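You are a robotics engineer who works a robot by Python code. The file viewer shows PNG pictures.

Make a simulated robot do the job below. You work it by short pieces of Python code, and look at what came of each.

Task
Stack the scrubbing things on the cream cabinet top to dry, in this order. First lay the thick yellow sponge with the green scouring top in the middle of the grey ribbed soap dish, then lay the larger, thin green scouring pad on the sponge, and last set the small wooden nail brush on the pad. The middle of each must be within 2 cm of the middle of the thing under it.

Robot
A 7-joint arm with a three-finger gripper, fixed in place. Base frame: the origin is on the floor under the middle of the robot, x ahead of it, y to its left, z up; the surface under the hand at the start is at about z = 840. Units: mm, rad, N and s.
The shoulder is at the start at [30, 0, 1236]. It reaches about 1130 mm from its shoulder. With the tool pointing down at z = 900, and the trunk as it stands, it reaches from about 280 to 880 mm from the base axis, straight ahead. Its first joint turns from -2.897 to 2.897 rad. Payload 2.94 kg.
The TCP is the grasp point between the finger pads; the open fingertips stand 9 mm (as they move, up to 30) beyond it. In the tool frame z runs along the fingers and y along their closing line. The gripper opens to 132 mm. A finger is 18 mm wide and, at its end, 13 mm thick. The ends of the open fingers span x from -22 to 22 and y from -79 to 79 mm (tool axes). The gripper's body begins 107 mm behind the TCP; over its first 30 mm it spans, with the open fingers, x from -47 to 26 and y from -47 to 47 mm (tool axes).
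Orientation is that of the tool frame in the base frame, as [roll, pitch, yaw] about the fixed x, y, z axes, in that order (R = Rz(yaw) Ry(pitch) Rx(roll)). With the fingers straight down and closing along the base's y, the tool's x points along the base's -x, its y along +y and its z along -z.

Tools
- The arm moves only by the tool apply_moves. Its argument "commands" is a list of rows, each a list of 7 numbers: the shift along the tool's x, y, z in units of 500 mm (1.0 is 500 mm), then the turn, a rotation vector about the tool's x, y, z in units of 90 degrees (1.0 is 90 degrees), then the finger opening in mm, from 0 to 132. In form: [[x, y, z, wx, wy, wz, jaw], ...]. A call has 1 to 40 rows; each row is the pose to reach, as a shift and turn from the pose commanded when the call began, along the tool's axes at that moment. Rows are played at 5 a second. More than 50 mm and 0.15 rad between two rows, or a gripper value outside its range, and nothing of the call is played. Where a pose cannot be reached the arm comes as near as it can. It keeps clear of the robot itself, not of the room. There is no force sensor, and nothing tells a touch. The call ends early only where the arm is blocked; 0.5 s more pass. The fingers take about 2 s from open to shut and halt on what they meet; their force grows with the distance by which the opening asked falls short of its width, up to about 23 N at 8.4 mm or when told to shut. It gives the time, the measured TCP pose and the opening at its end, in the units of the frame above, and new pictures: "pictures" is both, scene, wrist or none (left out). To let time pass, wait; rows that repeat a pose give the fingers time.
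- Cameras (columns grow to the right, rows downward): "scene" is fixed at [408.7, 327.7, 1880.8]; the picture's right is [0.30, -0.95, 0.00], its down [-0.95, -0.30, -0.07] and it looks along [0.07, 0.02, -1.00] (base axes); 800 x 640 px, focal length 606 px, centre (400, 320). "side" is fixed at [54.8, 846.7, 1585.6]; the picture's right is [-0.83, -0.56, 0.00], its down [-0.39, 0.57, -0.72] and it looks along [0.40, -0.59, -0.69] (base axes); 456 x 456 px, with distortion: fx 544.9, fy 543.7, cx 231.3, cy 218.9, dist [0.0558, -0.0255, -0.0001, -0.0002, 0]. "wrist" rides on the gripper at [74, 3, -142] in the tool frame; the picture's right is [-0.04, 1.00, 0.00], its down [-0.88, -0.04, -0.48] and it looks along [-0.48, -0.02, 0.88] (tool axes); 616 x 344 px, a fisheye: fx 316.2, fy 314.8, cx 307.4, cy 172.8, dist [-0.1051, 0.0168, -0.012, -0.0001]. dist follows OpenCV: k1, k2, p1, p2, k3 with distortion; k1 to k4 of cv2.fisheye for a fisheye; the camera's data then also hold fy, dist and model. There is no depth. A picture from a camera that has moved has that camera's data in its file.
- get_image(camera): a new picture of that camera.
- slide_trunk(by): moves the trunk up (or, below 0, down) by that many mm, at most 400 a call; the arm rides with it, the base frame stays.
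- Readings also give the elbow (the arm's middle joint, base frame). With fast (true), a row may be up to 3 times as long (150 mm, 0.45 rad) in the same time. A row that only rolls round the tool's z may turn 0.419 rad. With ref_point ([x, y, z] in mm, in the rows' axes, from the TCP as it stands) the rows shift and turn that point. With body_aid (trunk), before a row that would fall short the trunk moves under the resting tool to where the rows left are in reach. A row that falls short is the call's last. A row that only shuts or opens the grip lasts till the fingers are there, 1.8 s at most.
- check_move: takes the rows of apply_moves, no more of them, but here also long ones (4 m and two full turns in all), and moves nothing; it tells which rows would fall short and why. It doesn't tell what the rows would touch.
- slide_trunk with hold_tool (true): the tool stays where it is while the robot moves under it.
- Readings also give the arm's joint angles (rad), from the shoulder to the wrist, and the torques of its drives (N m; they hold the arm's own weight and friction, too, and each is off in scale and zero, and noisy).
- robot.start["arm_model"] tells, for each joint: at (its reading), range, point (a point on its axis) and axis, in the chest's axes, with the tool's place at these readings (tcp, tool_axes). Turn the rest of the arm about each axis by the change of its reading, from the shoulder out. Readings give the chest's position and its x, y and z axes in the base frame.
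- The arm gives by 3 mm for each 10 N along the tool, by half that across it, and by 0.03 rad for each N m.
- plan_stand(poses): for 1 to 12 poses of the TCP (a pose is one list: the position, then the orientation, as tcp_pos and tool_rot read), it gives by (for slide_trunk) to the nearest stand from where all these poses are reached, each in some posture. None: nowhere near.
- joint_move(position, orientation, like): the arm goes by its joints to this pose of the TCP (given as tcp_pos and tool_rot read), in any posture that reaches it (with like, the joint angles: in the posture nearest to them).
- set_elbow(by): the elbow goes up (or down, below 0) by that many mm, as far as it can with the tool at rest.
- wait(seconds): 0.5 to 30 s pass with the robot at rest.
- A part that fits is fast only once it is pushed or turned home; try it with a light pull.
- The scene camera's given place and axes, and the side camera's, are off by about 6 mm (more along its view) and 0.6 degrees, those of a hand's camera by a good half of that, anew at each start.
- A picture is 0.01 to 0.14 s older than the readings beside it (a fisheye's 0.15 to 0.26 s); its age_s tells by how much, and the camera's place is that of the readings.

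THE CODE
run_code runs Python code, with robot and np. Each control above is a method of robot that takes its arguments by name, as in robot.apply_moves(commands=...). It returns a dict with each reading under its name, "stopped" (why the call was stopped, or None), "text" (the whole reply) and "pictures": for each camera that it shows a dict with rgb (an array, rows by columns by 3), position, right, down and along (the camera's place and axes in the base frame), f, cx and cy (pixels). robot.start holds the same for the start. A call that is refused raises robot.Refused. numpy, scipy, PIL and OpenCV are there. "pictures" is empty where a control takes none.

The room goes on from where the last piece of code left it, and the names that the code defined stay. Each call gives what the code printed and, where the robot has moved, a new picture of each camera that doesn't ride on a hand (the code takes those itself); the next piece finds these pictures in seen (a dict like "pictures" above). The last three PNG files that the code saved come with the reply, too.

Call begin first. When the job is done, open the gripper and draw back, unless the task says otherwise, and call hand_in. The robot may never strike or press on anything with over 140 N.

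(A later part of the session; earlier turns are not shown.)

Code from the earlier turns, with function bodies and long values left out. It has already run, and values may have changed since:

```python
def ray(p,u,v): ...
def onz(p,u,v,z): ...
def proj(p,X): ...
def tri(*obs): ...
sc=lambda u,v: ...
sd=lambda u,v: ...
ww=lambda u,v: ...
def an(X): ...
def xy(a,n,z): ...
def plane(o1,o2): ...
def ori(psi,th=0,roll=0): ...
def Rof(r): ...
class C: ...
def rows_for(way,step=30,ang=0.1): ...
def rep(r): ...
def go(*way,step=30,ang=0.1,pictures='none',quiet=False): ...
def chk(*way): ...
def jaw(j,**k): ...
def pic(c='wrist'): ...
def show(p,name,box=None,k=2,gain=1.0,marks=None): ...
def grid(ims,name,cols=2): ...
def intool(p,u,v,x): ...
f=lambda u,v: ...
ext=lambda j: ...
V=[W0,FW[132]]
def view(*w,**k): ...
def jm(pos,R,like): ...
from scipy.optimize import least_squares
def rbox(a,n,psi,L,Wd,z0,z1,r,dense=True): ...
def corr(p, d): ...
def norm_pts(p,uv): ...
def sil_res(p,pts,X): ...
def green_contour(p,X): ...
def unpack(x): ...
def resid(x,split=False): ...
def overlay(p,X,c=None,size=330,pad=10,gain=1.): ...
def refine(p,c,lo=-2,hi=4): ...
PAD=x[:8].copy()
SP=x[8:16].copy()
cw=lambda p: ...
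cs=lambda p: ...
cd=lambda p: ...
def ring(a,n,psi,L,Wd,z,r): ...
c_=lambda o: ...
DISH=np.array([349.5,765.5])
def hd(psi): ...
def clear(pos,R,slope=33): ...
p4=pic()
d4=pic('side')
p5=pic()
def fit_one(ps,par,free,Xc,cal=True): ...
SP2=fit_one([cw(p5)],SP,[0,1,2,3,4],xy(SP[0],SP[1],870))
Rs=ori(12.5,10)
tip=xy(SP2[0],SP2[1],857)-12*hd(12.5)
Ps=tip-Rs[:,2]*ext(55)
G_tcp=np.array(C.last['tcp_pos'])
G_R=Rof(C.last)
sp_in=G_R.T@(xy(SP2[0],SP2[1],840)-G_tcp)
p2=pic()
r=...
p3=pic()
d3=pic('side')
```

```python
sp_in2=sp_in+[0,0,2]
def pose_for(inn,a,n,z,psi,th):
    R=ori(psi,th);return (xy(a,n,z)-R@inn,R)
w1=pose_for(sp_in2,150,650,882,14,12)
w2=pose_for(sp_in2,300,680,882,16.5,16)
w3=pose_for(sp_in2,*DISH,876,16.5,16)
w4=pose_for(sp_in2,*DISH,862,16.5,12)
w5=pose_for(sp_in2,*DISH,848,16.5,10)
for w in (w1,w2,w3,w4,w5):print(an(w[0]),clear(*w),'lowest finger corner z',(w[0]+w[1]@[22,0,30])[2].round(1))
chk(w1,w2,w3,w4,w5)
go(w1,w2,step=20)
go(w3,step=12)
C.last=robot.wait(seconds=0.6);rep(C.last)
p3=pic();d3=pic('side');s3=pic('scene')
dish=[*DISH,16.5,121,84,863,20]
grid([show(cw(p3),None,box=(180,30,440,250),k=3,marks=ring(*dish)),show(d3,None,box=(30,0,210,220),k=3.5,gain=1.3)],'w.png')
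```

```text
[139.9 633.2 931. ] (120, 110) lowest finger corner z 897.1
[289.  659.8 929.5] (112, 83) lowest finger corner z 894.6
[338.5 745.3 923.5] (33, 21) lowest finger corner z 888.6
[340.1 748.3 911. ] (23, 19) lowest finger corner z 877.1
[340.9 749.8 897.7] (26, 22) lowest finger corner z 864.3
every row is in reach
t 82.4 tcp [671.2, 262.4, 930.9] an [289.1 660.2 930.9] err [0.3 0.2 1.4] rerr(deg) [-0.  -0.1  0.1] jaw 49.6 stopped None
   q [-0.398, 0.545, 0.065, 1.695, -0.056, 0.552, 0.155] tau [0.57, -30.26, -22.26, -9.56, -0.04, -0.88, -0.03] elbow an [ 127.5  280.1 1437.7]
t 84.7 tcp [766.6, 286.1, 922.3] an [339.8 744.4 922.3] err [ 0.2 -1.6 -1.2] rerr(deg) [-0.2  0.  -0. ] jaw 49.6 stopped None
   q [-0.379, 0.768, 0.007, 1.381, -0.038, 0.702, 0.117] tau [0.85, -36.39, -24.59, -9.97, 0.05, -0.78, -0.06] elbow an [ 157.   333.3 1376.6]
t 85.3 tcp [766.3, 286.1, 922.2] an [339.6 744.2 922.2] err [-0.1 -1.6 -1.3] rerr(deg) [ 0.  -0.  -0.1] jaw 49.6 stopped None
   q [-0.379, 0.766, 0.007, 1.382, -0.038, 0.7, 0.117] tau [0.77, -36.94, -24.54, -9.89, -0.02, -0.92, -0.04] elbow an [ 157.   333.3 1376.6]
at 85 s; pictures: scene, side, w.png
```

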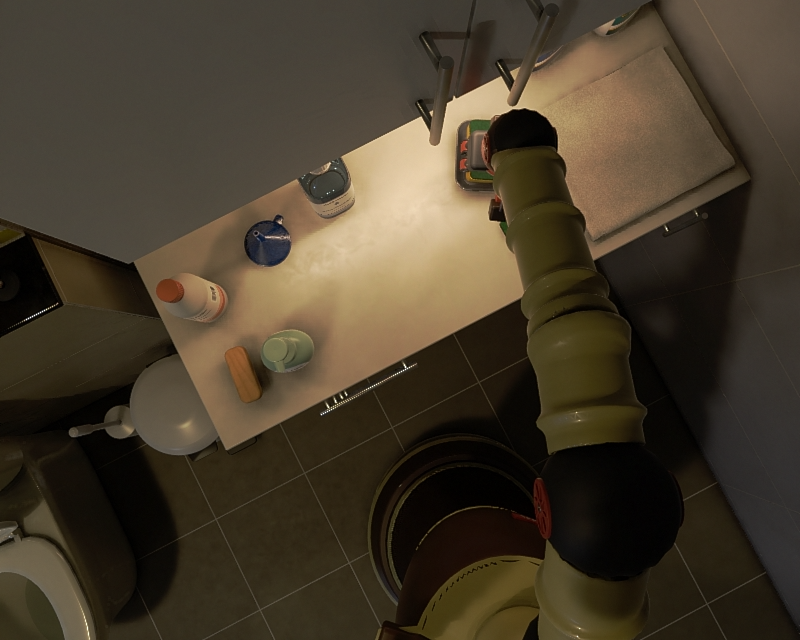

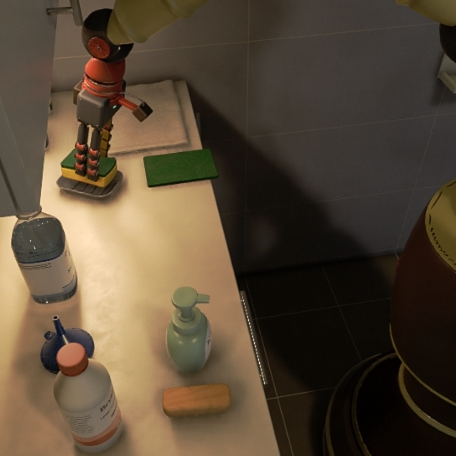

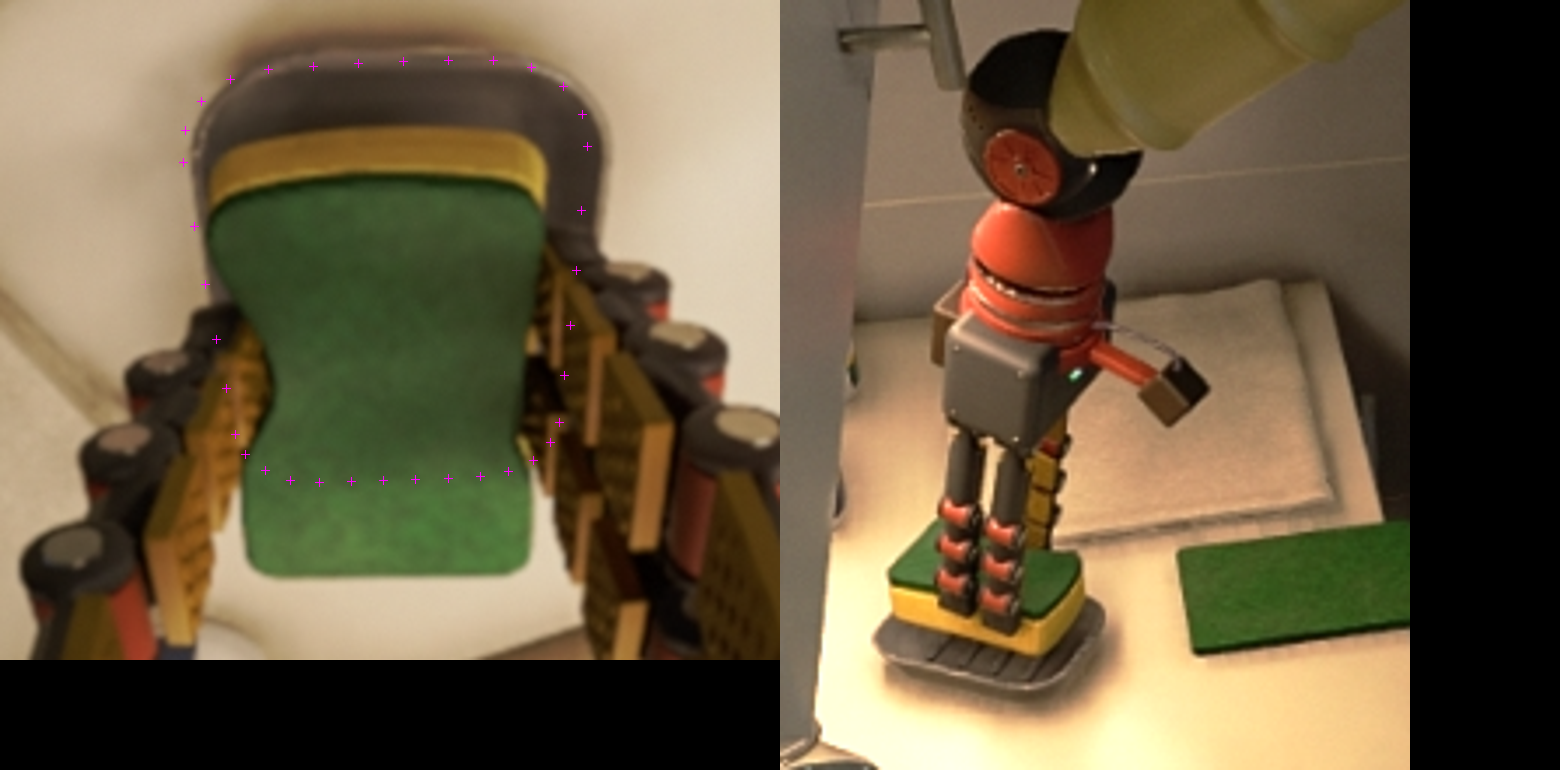

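```python
off=an(hd(16.5+90)*4-hd(16.5)*1.5)[:2];T=DISH+off;print(T)
w4=pose_for(sp_in2,*T,862,16.5,12)
w5=pose_for(sp_in2,*T,851,16.5,10)
go(w4,step=5);go(w5,step=4)
C.last=robot.wait(seconds=0.6);rep(C.last)
p3=pic();d3=pic('side')
grid([show(cw(p3),None,box=(180,30,440,250),k=3),show(d3,None,box=(45,125,145,210),k=7.7,gain=1.2)],'w.png')
```

```text
[345.3 766.1]
t 86.4 tcp [766.8, 290.8, 910.2] an [336.6 747.8 910.2] err [-0.2 -1.2 -0.8] rerr(deg) [-0.3  0.  -0.1] jaw 49.6 stopped None
   q [-0.382, 0.826, -0.009, 1.309, -0.031, 0.801, 0.115] tau [0.81, -37.74, -25.09, -10.04, 0.08, -0.69, -0.07] elbow an [ 158.5  349.  1364.6]
t 87.3 tcp [769.8, 291.8, 901.5] an [338.  750.7 901.5] err [ 1.1 -0.7  0.8] rerr(deg) [0.  0.1 0. ] jaw 49.6 stopped None
   q [-0.38, 0.866, -0.016, 1.265, -0.023, 0.846, 0.106] tau [0.56, -37.34, -24.85, -9.99, -0.02, -0.55, -0.01] elbow an [ 164.6  353.3 1349.1]
t 87.9 tcp [769.5, 291.6, 901.1] an [337.9 750.3 901.1] err [ 0.8 -0.9  0.4] rerr(deg) [0.  0.1 0. ] jaw 49.6 stopped None
   q [-0.38, 0.864, -0.014, 1.265, -0.023, 0.845, 0.106] tau [0.62, -37.41, -24.76, -9.86, 0.01, -0.49, -0.06] elbow an [ 164.6  353.3 1349.1]
at 88 s; pictures: scene, side, w.png
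```

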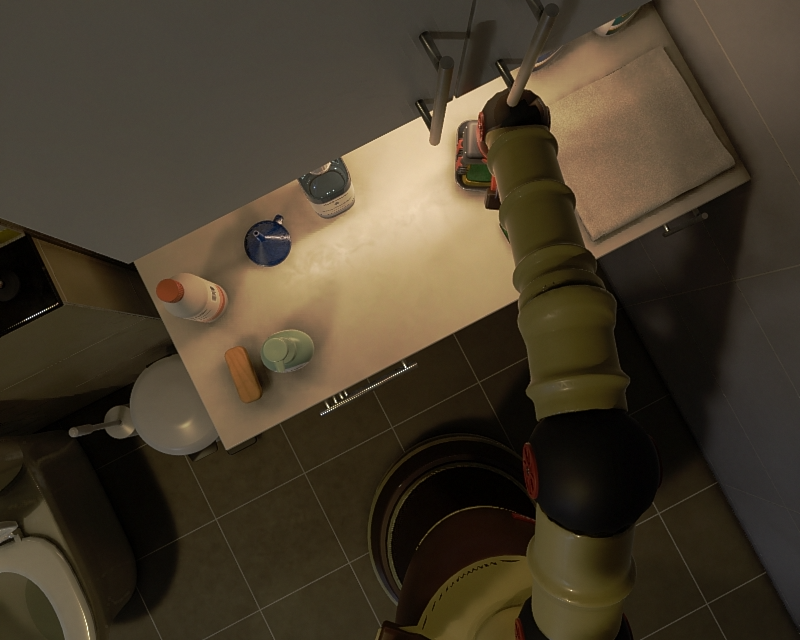

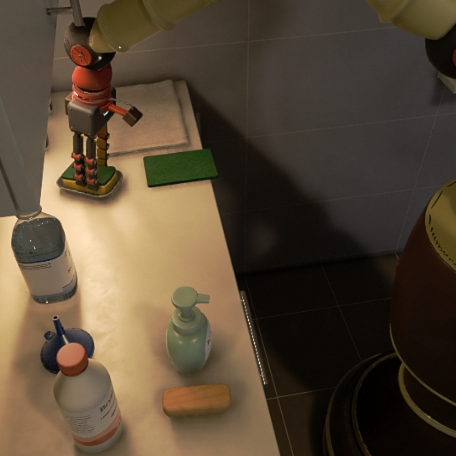

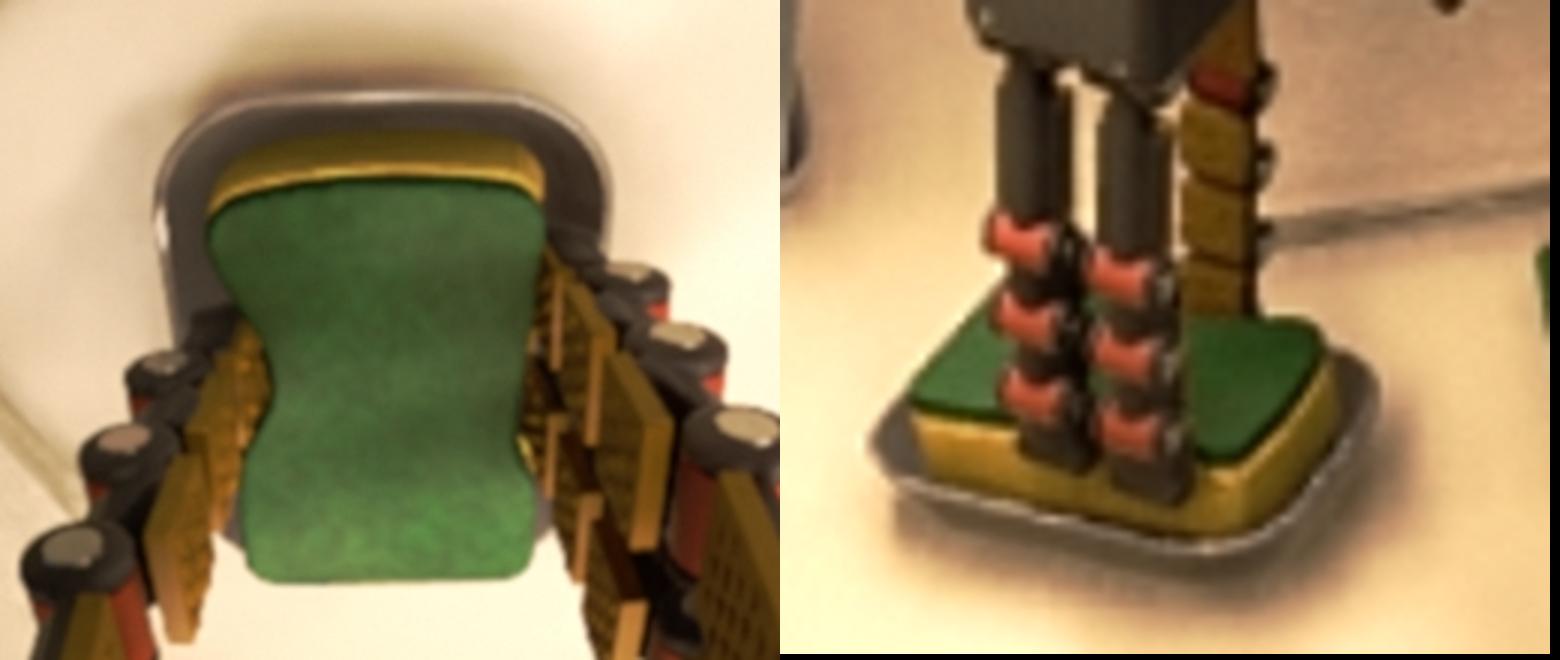

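```python
w5=pose_for(sp_in2,*T,850,16.5,10)
go(w5,step=4,quiet=True)
jaw(62,quiet=True);jaw(80,quiet=True);C.last=robot.wait(seconds=0.7);rep(C.last)
p5=pic()
P5=C.pos.copy()
u1=(P5+[0,0,20]-hd(16.5)*4,ori(16.5,15));u2=(P5+[0,0,45]-hd(16.5)*45,ori(16.5,18))
print(clear(*u1),clear(*u2))
go(u1,step=7,ang=0.03);go(u2,step=15)
go((C.pos-hd(16.5)*30,C.R,132),quiet=True)
C.last=robot.wait(seconds=1);rep(C.last)
p6=pic();d6=pic('side')
grid([show(p5,None,box=(180,30,440,250),k=3),show(p6,None,box=(180,70,440,290),k=3),show(d6,None,box=(45,125,145,210),k=7.7,gain=1.2)],'w.png')
```

```text
t 91.2 tcp [770.0, 292.0, 900.5] an [338.  750.9 900.5] err [ 1.3 -0.5  0.8] rerr(deg) [-0.1  0.2  0. ] jaw 80.4 stopped None
   q [-0.382, 0.867, -0.014, 1.262, -0.024, 0.848, 0.11] tau [0.73, -38.04, -25.27, -10.15, 0.03, -0.55, 0.0] elbow an [ 161.4  357.7 1346.5]
(30, 21) (67, 36)
t 92.4 tcp [766.2, 291.1, 918.8] an [335.9 747.6 918.8] err [ 1.4 -0.3 -0.9] rerr(deg) [-0.3  0.2 -0.1] jaw 80.4 stopped None
   q [-0.386, 0.785, 0.007, 1.353, -0.04, 0.735, 0.124] tau [1.0, -36.53, -25.29, -10.36, 0.02, -0.65, -0.07] elbow an [ 157.2  340.8 1377.5]
t 94.1 tcp [726.4, 279.4, 947.3] an [316.1 711.2 947.3] err [ 0.9 -0.3  2.6] rerr(deg) [-0.1 -0.2 -0.1] jaw 80.4 stopped None
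   q [-0.394, 0.625, 0.049, 1.532, -0.063, 0.616, 0.15] tau [0.85, -32.5, -23.58, -9.69, 0.08, -0.78, -0.07] elbow an [ 135.9  303.2 1417.9]
t 96.9 tcp [695.5, 270.6, 945.4] an [300.4 683.1 945.4] err [-1.3 -0.6  0.7] rerr(deg) [-0.1  0.1 -0.1] jaw 131.9 stopped None
   q [-0.398, 0.557, 0.077, 1.62, -0.065, 0.574, 0.161] tau [0.69, -31.75, -22.94, -9.7, 0.05, -0.86, -0.02] elbow an [ 128.7  283.8 1431.2]
at 97 s; pictures: scene, side, w.png
```

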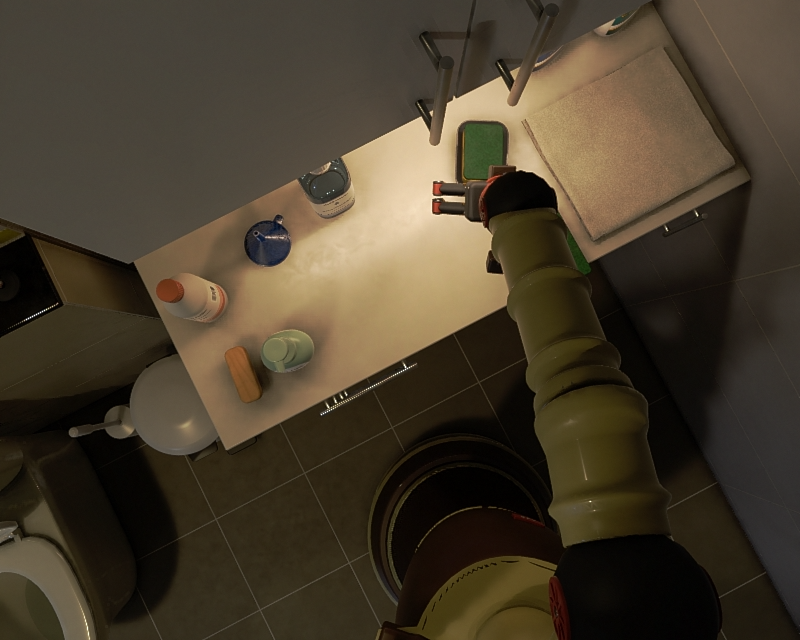

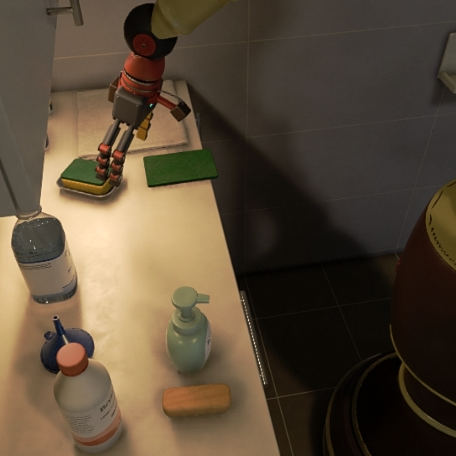

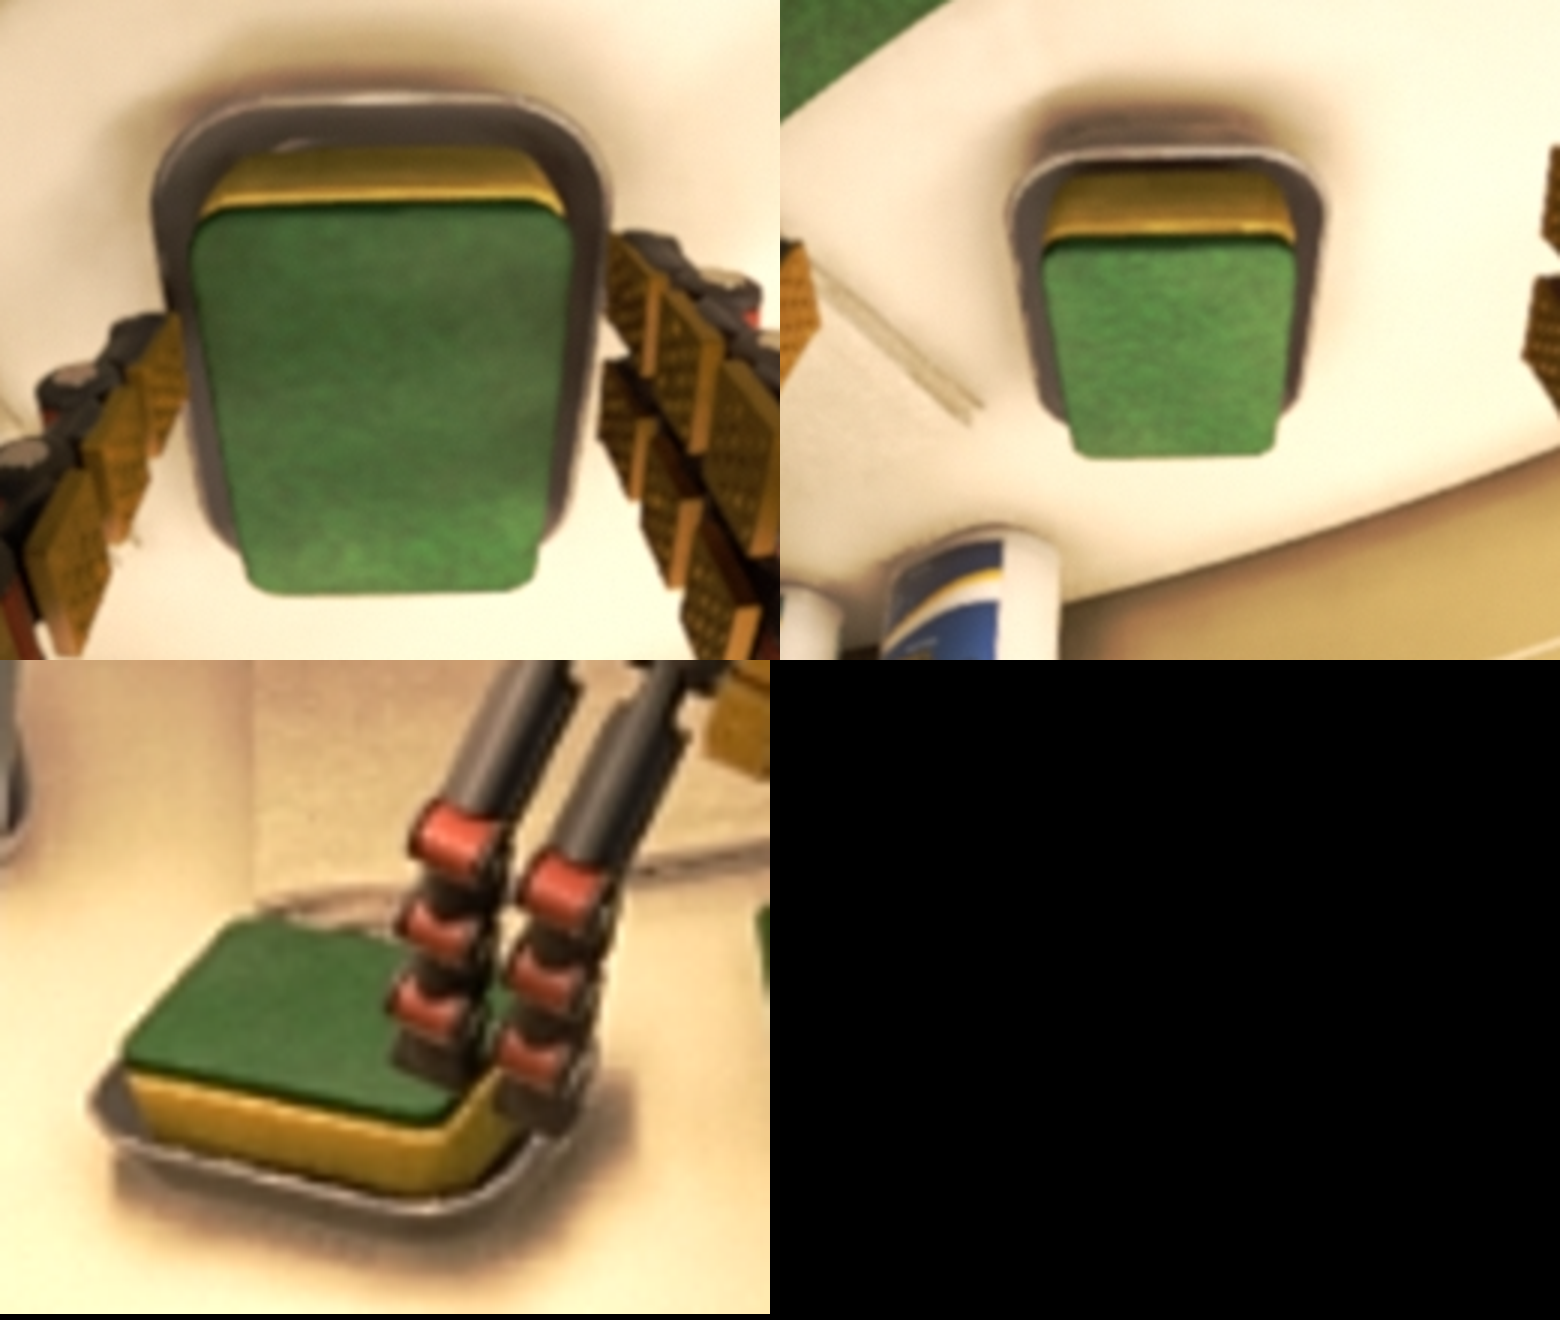

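```python
Rp=ori(46.2,6)
tipP=xy(PAD[0],PAD[1],841+2.3)-26*hd(46.2)
Pp=tipP-Rp[:,2]*ext(96);print(an(Pp))
go((Pp+[0,0,70],Rp,110),step=25)
C.last=robot.wait(seconds=0.6);p7=pic();s7=pic('scene');d7=pic('side')
go((Pp+[0,0,25],Rp),step=12)
C.last=robot.wait(seconds=0.6);rep(C.last);p8=pic()
SP3=fit_one([cw(p5),cw(p6),cw(p7),cs(s7),cd(d7)],[346,766,16.5,94,64,874,880,7.5],[0,1,2,3,4,5,6],xy(346,766,880))
PAD2=fit_one([cw(p7),cw(p8)],PAD,[0,1,2,3,4],xy(376,578,848))
f=lambda u,v:((u+.5)/1.3-.5,(v+.5)/1.3-.5)
print('towel',an(onz(cw(V[6]),*f(267,103),840)),an(onz(cw(V[6]),*f(335,347),840)),an(onz(cw(V[4]),*f(273,77),840)))
show(cw(p8),'w.png',marks=np.vstack([ring(*PAD[:5],PAD[6],6),tipP+Rp[:,1]*55,tipP-Rp[:,1]*55,tipP-Rp[:,1]*68,tipP-Rp[:,1]*68+9*hd(46.2)]))
```

```text
[376.7 549.5 868.2]
t 98.8 tcp [655.8, 122.8, 938.4] an [376.9 550.6 938.4] err [0.9 0.6 0.2] rerr(deg) [0.2 0.1 0.1] jaw 109.9 stopped None
   q [-0.166, 0.497, 0.099, 1.681, 0.093, 0.778, -0.707] tau [0.36, -29.99, -21.92, -9.4, 0.14, -0.33, -0.05] elbow an [ 176.4  239.2 1445.1]
t 101.1 tcp [655.9, 122.0, 894.6] an [377.5 550.1 894.6] err [ 1.  -0.2  1.4] rerr(deg) [-0.1  0.  -0.1] jaw 109.9 stopped None
   q [-0.166, 0.541, 0.138, 1.681, 0.098, 0.698, -0.712] tau [0.96, -29.86, -21.39, -8.93, 0.18, -0.37, -0.08] elbow an [ 186.7  253.6 1428.8]
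t 101.7 tcp [655.8, 123.3, 893.3] an [376.5 550.9 893.3] err [0.9 1.1 0.1] rerr(deg) [-0.1  0.  -0.1] jaw 109.9 stopped None
   q [-0.166, 0.541, 0.136, 1.679, 0.098, 0.698, -0.71] tau [0.89, -30.19, -21.78, -8.32, 0.14, -0.27, -0.08] elbow an [ 188.2  256.7 1428.2]
fit [347.7 764.9  16.2  91.6  62.9 880.7 885.1   7.5] med 0.45
fit [375.2 578.7  46.2 147.9  98.1 841.3 847.6   5.8] med 0.48
towel [454.3 547.  840. ] [447.4 799.7 840. ] [454.3 546.2 840. ]
at 102 s; pictures: scene, side, w.png
```

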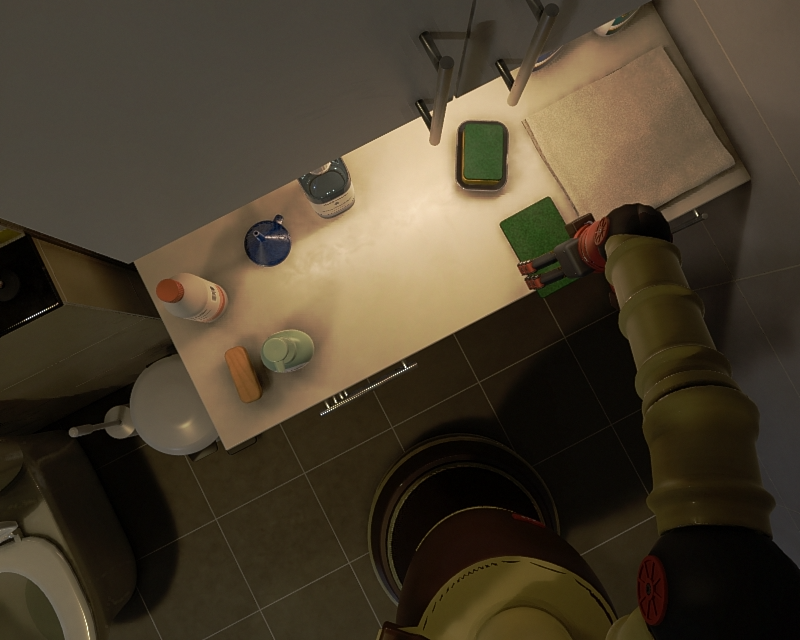

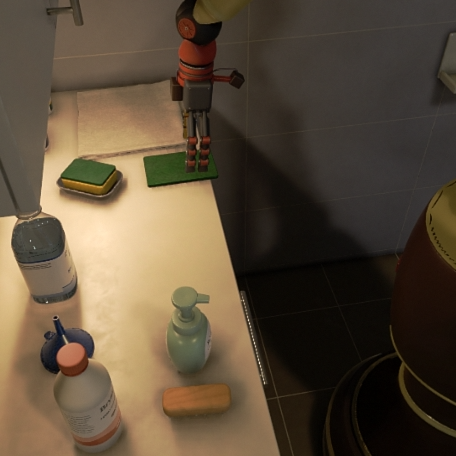

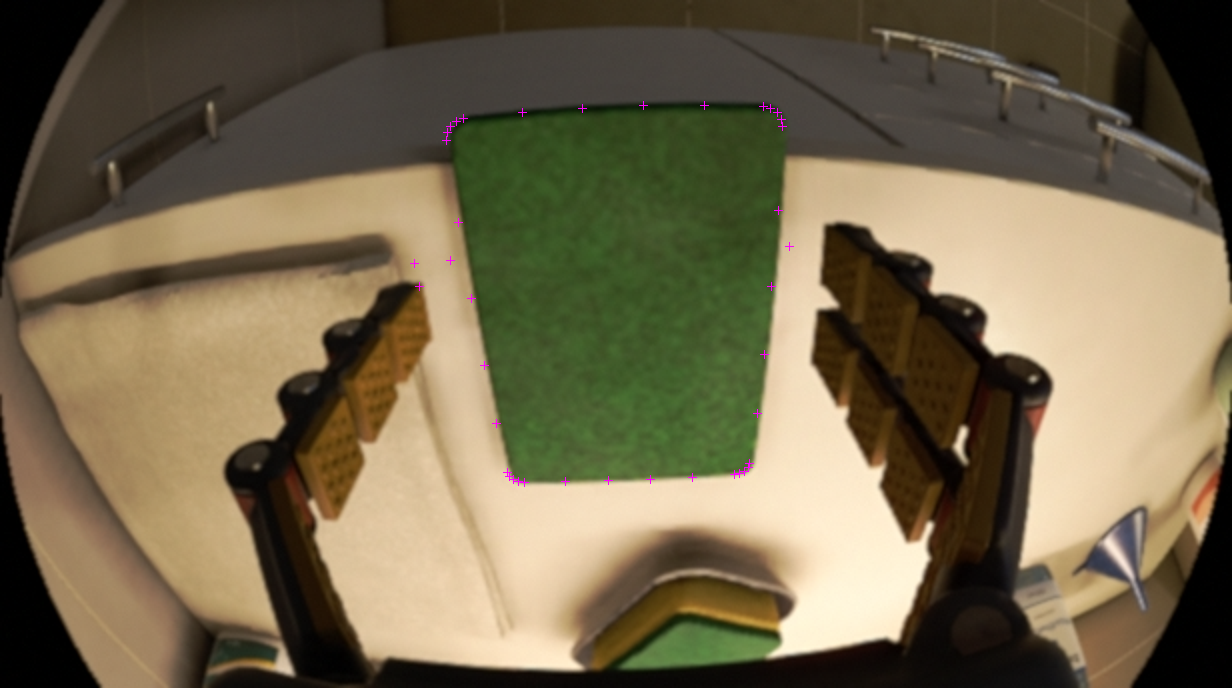

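```python
Rp=ori(46.2,7)
tipP=xy(375.3,578.5,843.2)-29*hd(46.2)
Pp=tipP-Rp[:,2]*ext(96);print(an(Pp))
go((Pp+[0,0,8],Rp),step=6)
go((Pp+[0,0,3],Rp),step=3)
go((Pp,Rp),step=2)
C.last=robot.wait(seconds=0.6);rep(C.last)
p1=pic();d1=pic('side')
jaw(102);C.last=robot.wait(seconds=0.6);rep(C.last)
p2=pic();d2=pic('side')
grid([show(p1,None,box=(170,40,450,290),k=2.8),show(p2,None,box=(170,40,450,290),k=2.8),show(d1,None,box=(135,130,235,205),k=7.7,gain=1.4),show(d2,None,box=(135,130,235,205),k=7.7,gain=1.4)],'w.png')
```

```text
[376.  546.5 868. ]
t 102.8 tcp [653.9, 120.4, 877.5] an [377.2 547.5 877.5] err [ 1.6 -0.2  1.5] rerr(deg) [-0.2  0.1 -0.1] jaw 109.9 stopped None
   q [-0.159, 0.546, 0.157, 1.695, 0.12, 0.648, -0.738] tau [0.02, -30.29, -21.74, -8.25, 0.15, -0.3, -0.02] elbow an [ 193.3  257.7 1420.8]
t 103.5 tcp [652.5, 121.6, 871.5] an [375.4 547.4 871.5] err [0.2 1.  0.5] rerr(deg) [-0.2  0.1 -0.1] jaw 109.9 stopped None
   q [-0.161, 0.552, 0.161, 1.695, 0.122, 0.637, -0.74] tau [1.12, -30.14, -21.47, -8.31, 0.2, -0.38, -0.09] elbow an [ 192.6  260.2 1421.1]
t 104.1 tcp [652.5, 121.4, 868.5] an [375.5 547.2 868.5] err [0.2 0.8 0.5] rerr(deg) [-0.2  0.1 -0.1] jaw 109.9 stopped None
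   q [-0.159, 0.557, 0.164, 1.693, 0.124, 0.634, -0.742] tau [0.83, -30.61, -21.75, -8.27, 0.15, -0.34, -0.11] elbow an [ 194.5  260.4 1421.1]
t 104.7 tcp [652.5, 121.5, 868.7] an [375.5 547.3 868.7] err [0.2 0.9 0.7] rerr(deg) [-0.2  0.1 -0.1] jaw 109.9 stopped None
   q [-0.159, 0.555, 0.164, 1.693, 0.124, 0.634, -0.742] tau [0.81, -30.36, -21.78, -8.28, 0.13, -0.28, -0.02] elbow an [ 194.5  260.4 1421.1]
t 105.5 tcp [653.5, 121.2, 868.7] an [376.4 547.8 868.7] err [1.2 0.6 0.7] rerr(deg) [-0.2  0.2 -0.1] jaw 102.3 stopped None
   q [-0.161, 0.557, 0.162, 1.691, 0.12, 0.635, -0.738] tau [0.75, -30.51, -21.73, -8.22, 0.09, -0.35, -0.05] elbow an [ 194.5  260.4 1421.1]
t 106.1 tcp [653.5, 121.2, 868.7] an [376.4 547.8 868.7] err [1.2 0.6 0.7] rerr(deg) [-0.2  0.2 -0.1] jaw 102.3 stopped None
   q [-0.161, 0.557, 0.162, 1.691, 0.12, 0.635, -0.738] tau [0.59, -30.47, -21.54, -8.53, 0.14, -0.27, 0.02] elbow an [ 194.5  260.4 1421.1]
at 106 s; pictures: scene, side, w.png
```

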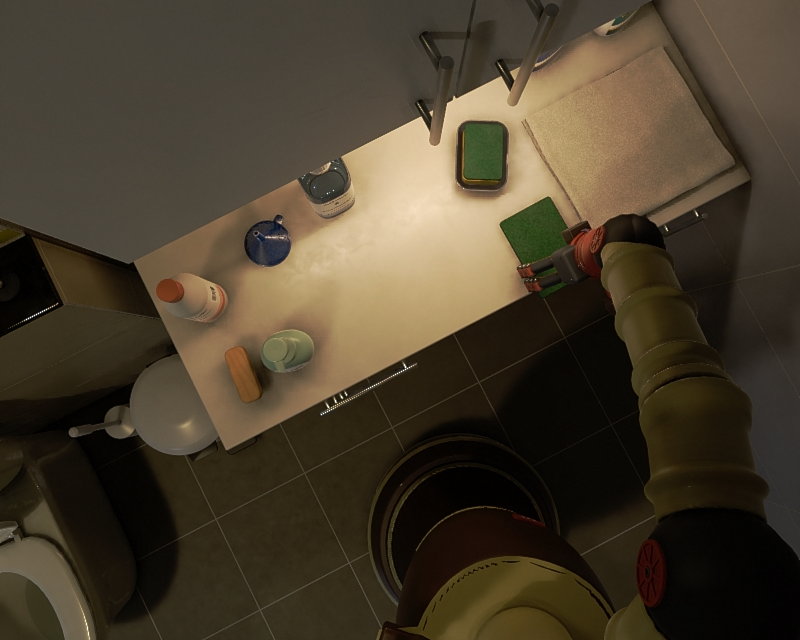

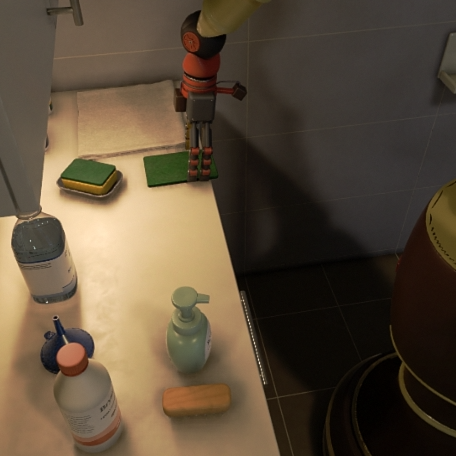

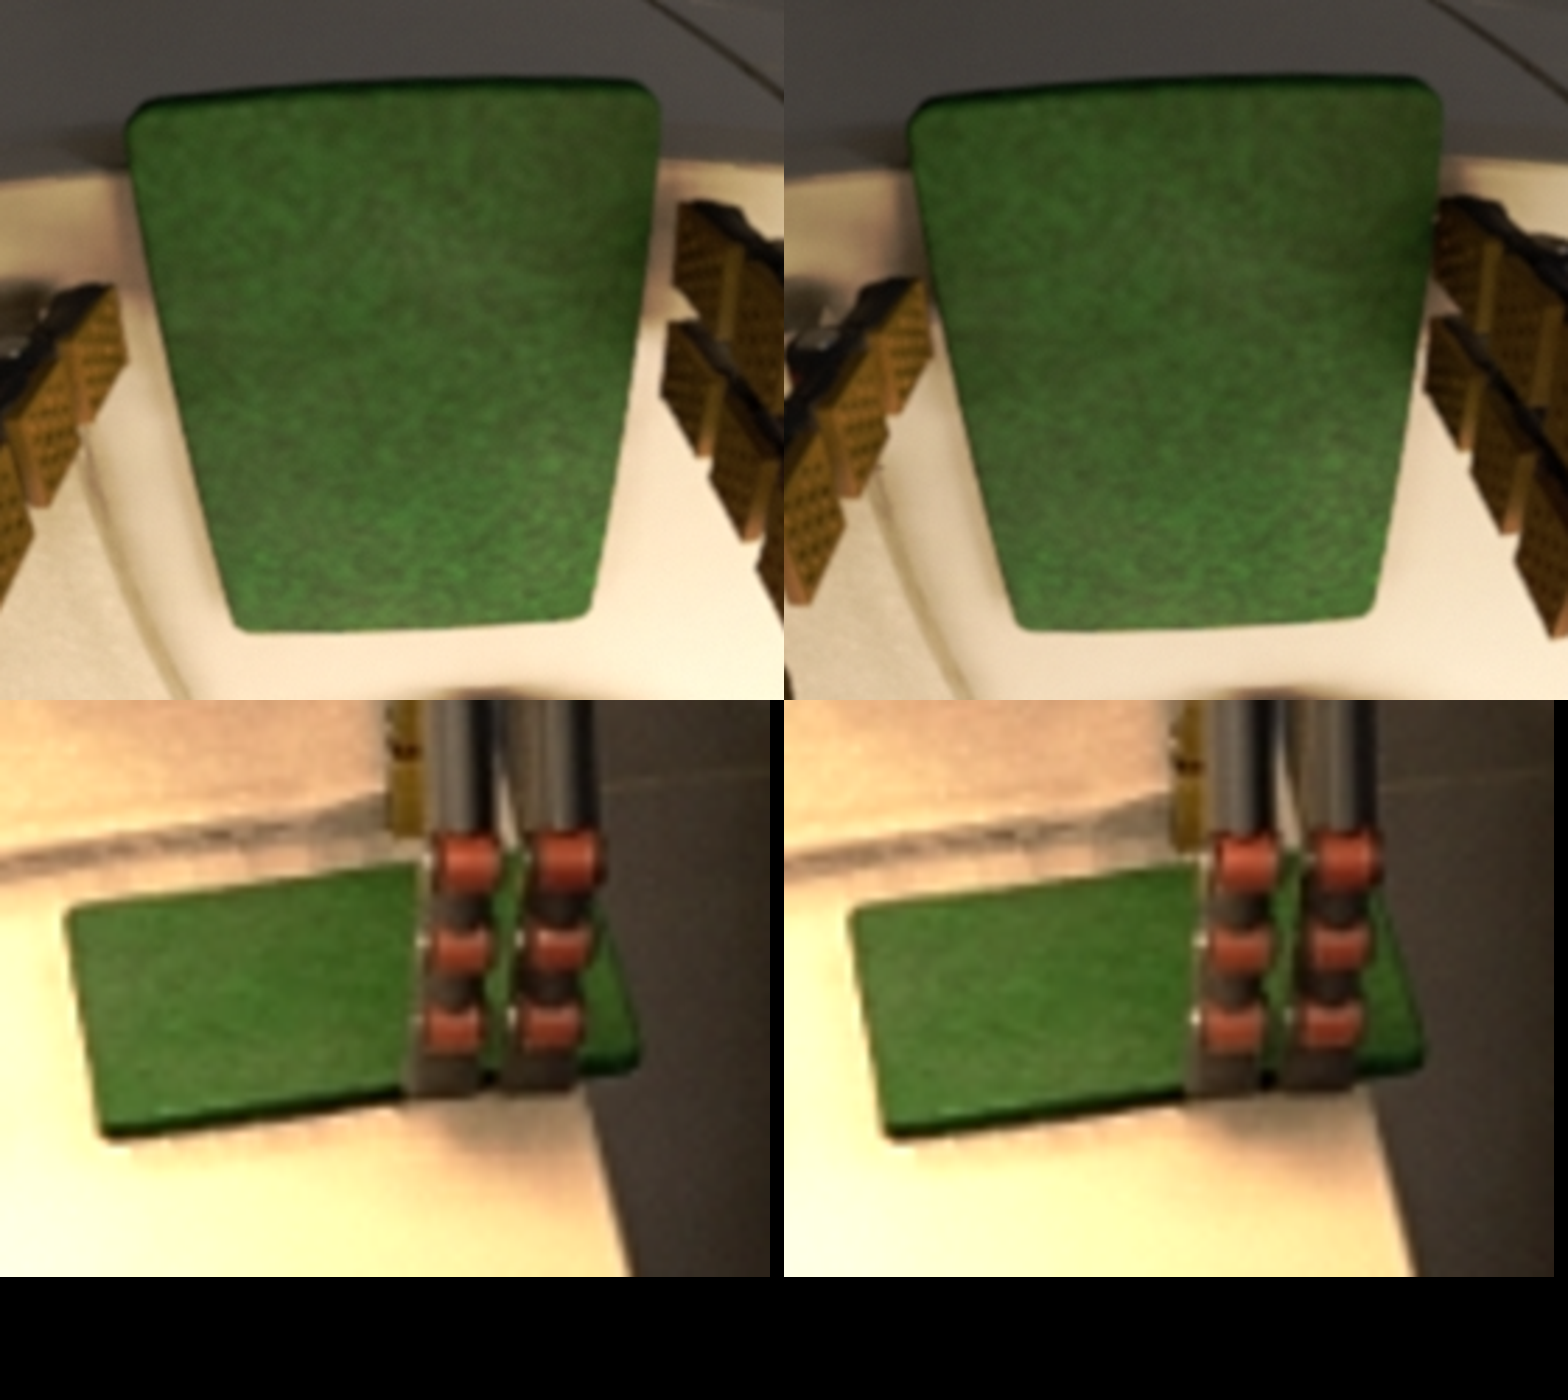

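```python
def tq(n=2):
    rs=[robot.wait(seconds=0.5) for _ in range(n)];C.last=rs[-1]
    return np.mean([r['joint torques'] for r in rs],0)
t0=tq()
for dz in (-1,-2,-3,-4,-5):
    go((Pp+[0,0,dz],Rp),quiet=True);t=tq();d=t-t0
    print(dz,C.last['tcp_pos'],C.last['grip_width'],d.round(2).tolist())
    if d[2]>0.9 and d[1]>0.9:break
p2=pic();d2=pic('side')
grid([show(p2,None,box=(170,40,450,290),k=2.8),show(d2,None,box=(135,130,235,205),k=7.7,gain=1.4)],'w.png')
```

```text
-1 [652.7, 120.4, 868.1] 102.3 [0.14, 0.26, 0.01, 0.07, -0.0, -0.03, 0.03]
-2 [651.3, 121.8, 867.1] 102.3 [0.1, 0.04, 0.32, -0.02, 0.03, 0.02, 0.03]
-3 [652.1, 119.9, 864.9] 102.3 [0.17, 0.01, 0.15, 0.0, 0.02, -0.02, 0.04]
-4 [652.0, 120.7, 864.6] 102.3 [0.13, 0.01, 0.23, -0.07, -0.0, -0.03, 0.05]
-5 [652.1, 120.2, 864.4] 102.3 [0.17, 0.6, 0.74, 0.4, -0.01, 0.03, 0.03]
at 115 s; pictures: scene, side, w.png
```

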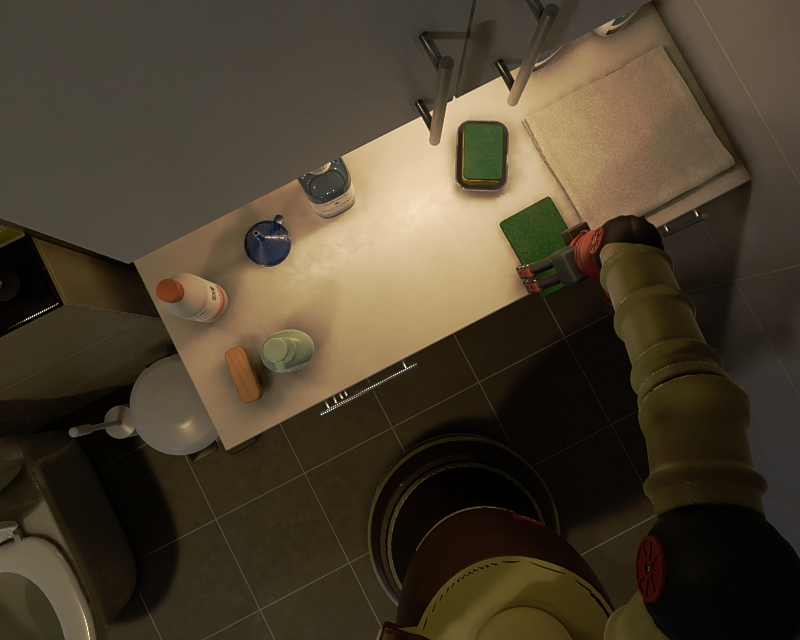

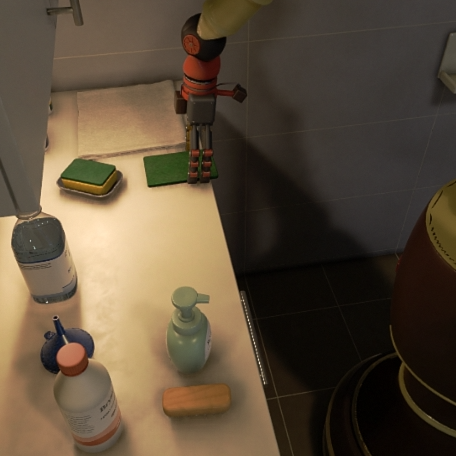

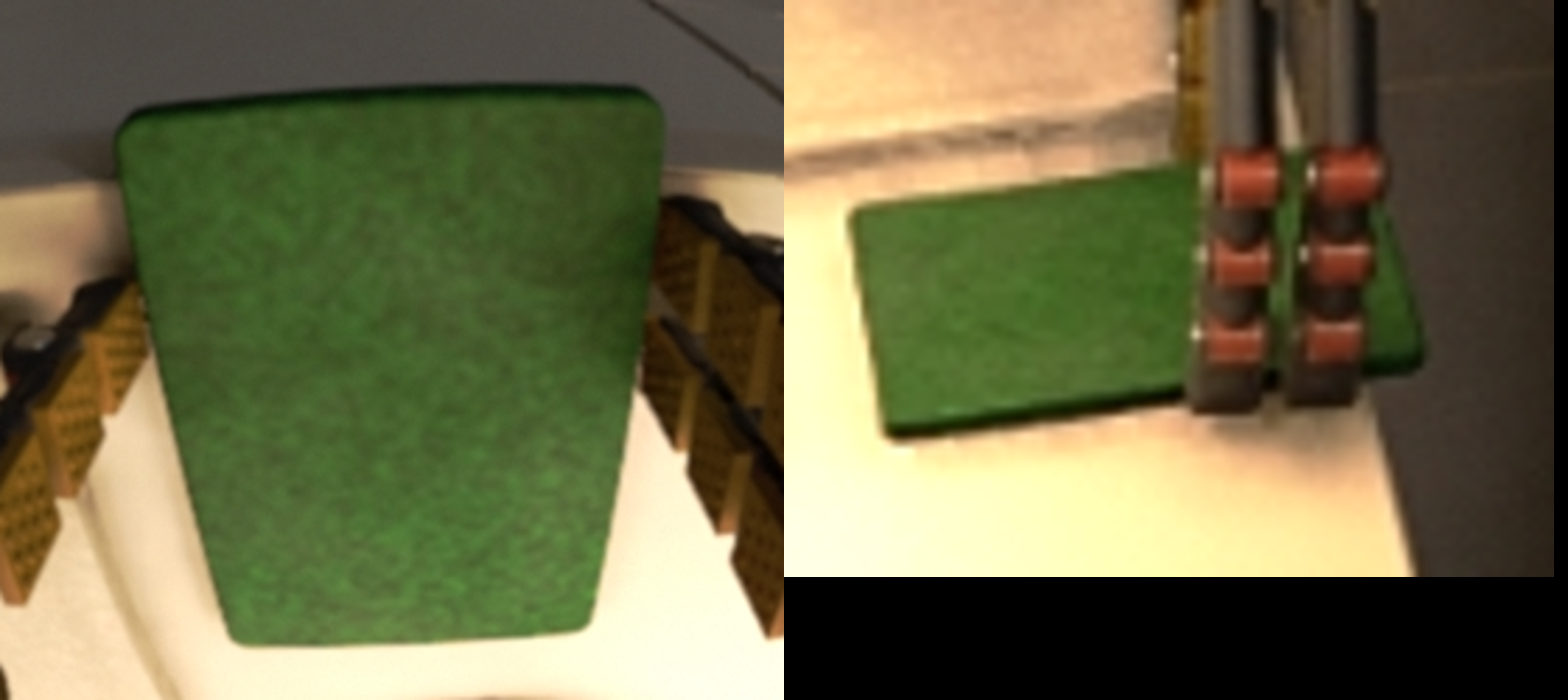

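```python
Pg=Pp+[0,0,-3]
go((Pg,Rp),quiet=True)
jaw(93);t=tq();rep(C.last);print((t-t0).round(2).tolist())
p3=pic();d3=pic('side')
grid([show(p3,None,box=(170,40,450,290),k=2.8),show(d3,None,box=(135,130,235,205),k=7.7,gain=1.4)],'w.png')
```

```text
t 115.8 tcp [652.7, 120.7, 867.2] an [376.2 546.9 867.2] err [0.4 0.1 2.2] rerr(deg) [-0.1 -0.2 -0.1] jaw 94.4 stopped None
   q [-0.159, 0.555, 0.168, 1.695, 0.126, 0.621, -0.745] tau [1.88, -28.73, -20.85, -8.07, 0.02, -0.54, -0.1] elbow an [ 196.4  260.1 1421.3]
t 116.8 tcp [653.1, 120.3, 866.9] an [376.7 546.9 866.9] err [ 0.8 -0.3  1.9] rerr(deg) [ 0.1  0.2 -0. ] jaw 93.9 stopped None
   q [-0.157, 0.559, 0.166, 1.691, 0.129, 0.628, -0.749] tau [1.29, -29.63, -20.86, -7.98, -0.06, -0.51, -0.07] elbow an [ 195.1  261.  1414.3]
[0.76, 1.38, 1.09, 0.16, -0.12, -0.16, -0.01]
at 117 s; pictures: scene, side, w.png
```

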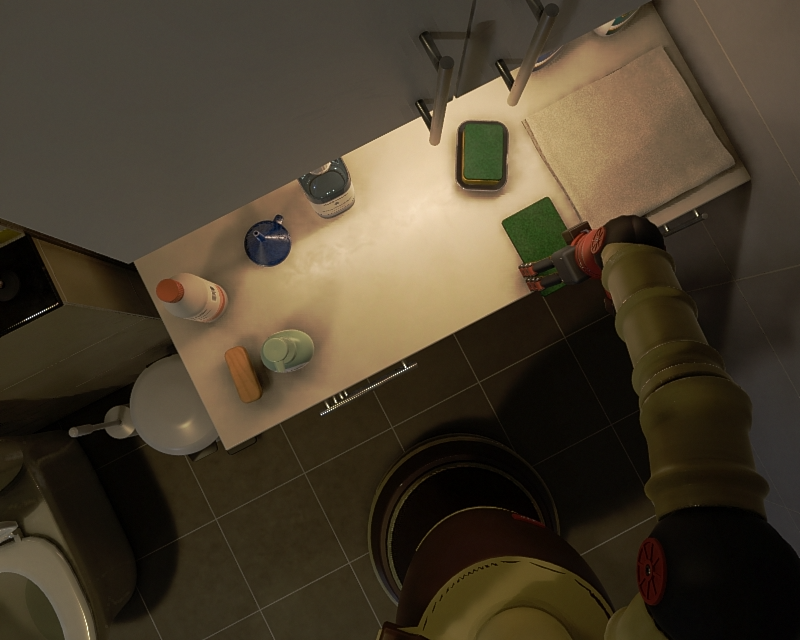

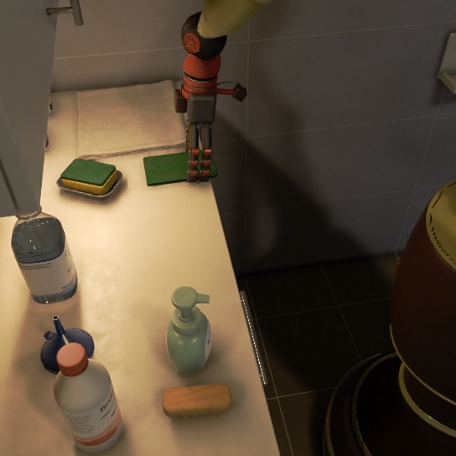

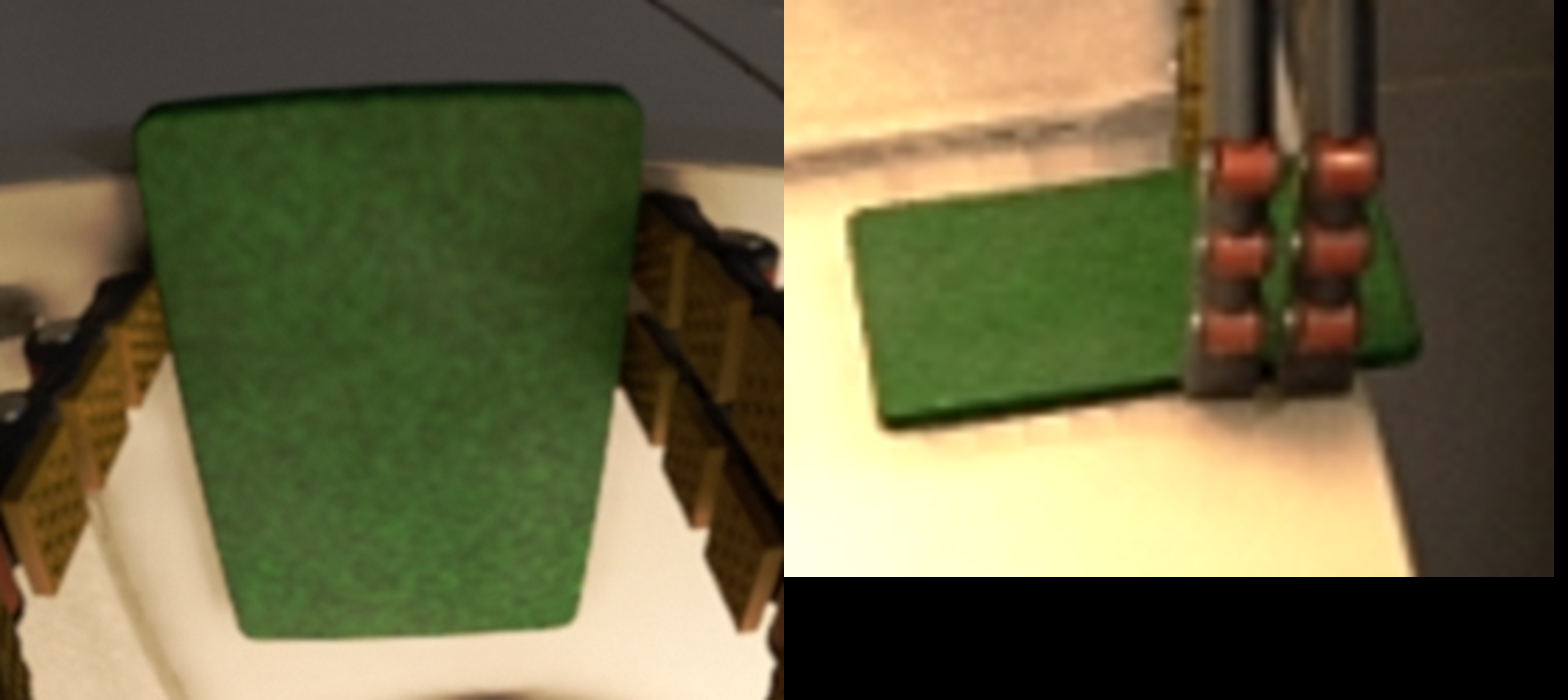

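```python
go((Pg+[0,0,1.5],Rp,89),quiet=True);t=tq(3);rep(C.last);print((t-t0).round(2).tolist())
G_tcp=np.array(C.last['tcp_pos']);G_R=Rof(C.last)
p3=pic();d3=pic('side')
for dz in (4,8,14):
    r=go((Pg+[0,0,dz],Rp),step=3,quiet=True);print(r['time_s'],r['tcp_pos'],r['grip_width'])
C.last=robot.wait(seconds=1);rep(C.last)
p4=pic();d4=pic('side')
grid([show(p3,None,box=(170,40,450,290),k=2.8),show(p4,None,box=(170,40,450,290),k=2.8),show(d3,None,box=(135,130,235,205),k=7.7,gain=1.4),show(d4,None,box=(135,130,235,205),k=7.7,gain=1.4)],'w.png')
```

```text
t 119.1 tcp [652.2, 121.2, 866.1] an [375.5 546.9 866.1] err [-0.1  0.6 -0.4] rerr(deg) [ 0.1  0.3 -0.2] jaw 90.1 stopped None
   q [-0.159, 0.559, 0.166, 1.691, 0.129, 0.635, -0.745] tau [0.95, -29.55, -20.8, -7.76, 0.0, -0.47, 0.0] elbow an [ 195.1  261.  1414.3]
[0.5, 1.33, 0.86, 0.29, -0.1, -0.08, 0.04]
119.8 [652.4, 120.8, 867.8] 89.4
120.4 [652.9, 120.8, 872.1] 89.6
121.1 [654.2, 121.2, 878.1] 89.1
t 122.1 tcp [654.2, 121.2, 877.9] an [376.9 548.3 877.9] err [ 1.9  0.6 -1.1] rerr(deg) [-0.   0.2 -0.2] jaw 89.1 stopped None
   q [-0.159, 0.545, 0.159, 1.688, 0.124, 0.656, -0.74] tau [0.88, -30.35, -21.82, -8.19, 0.14, -0.36, -0.04] elbow an [ 193.3  256.2 1424.3]
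at 122 s; pictures: scene, side, w.png
```

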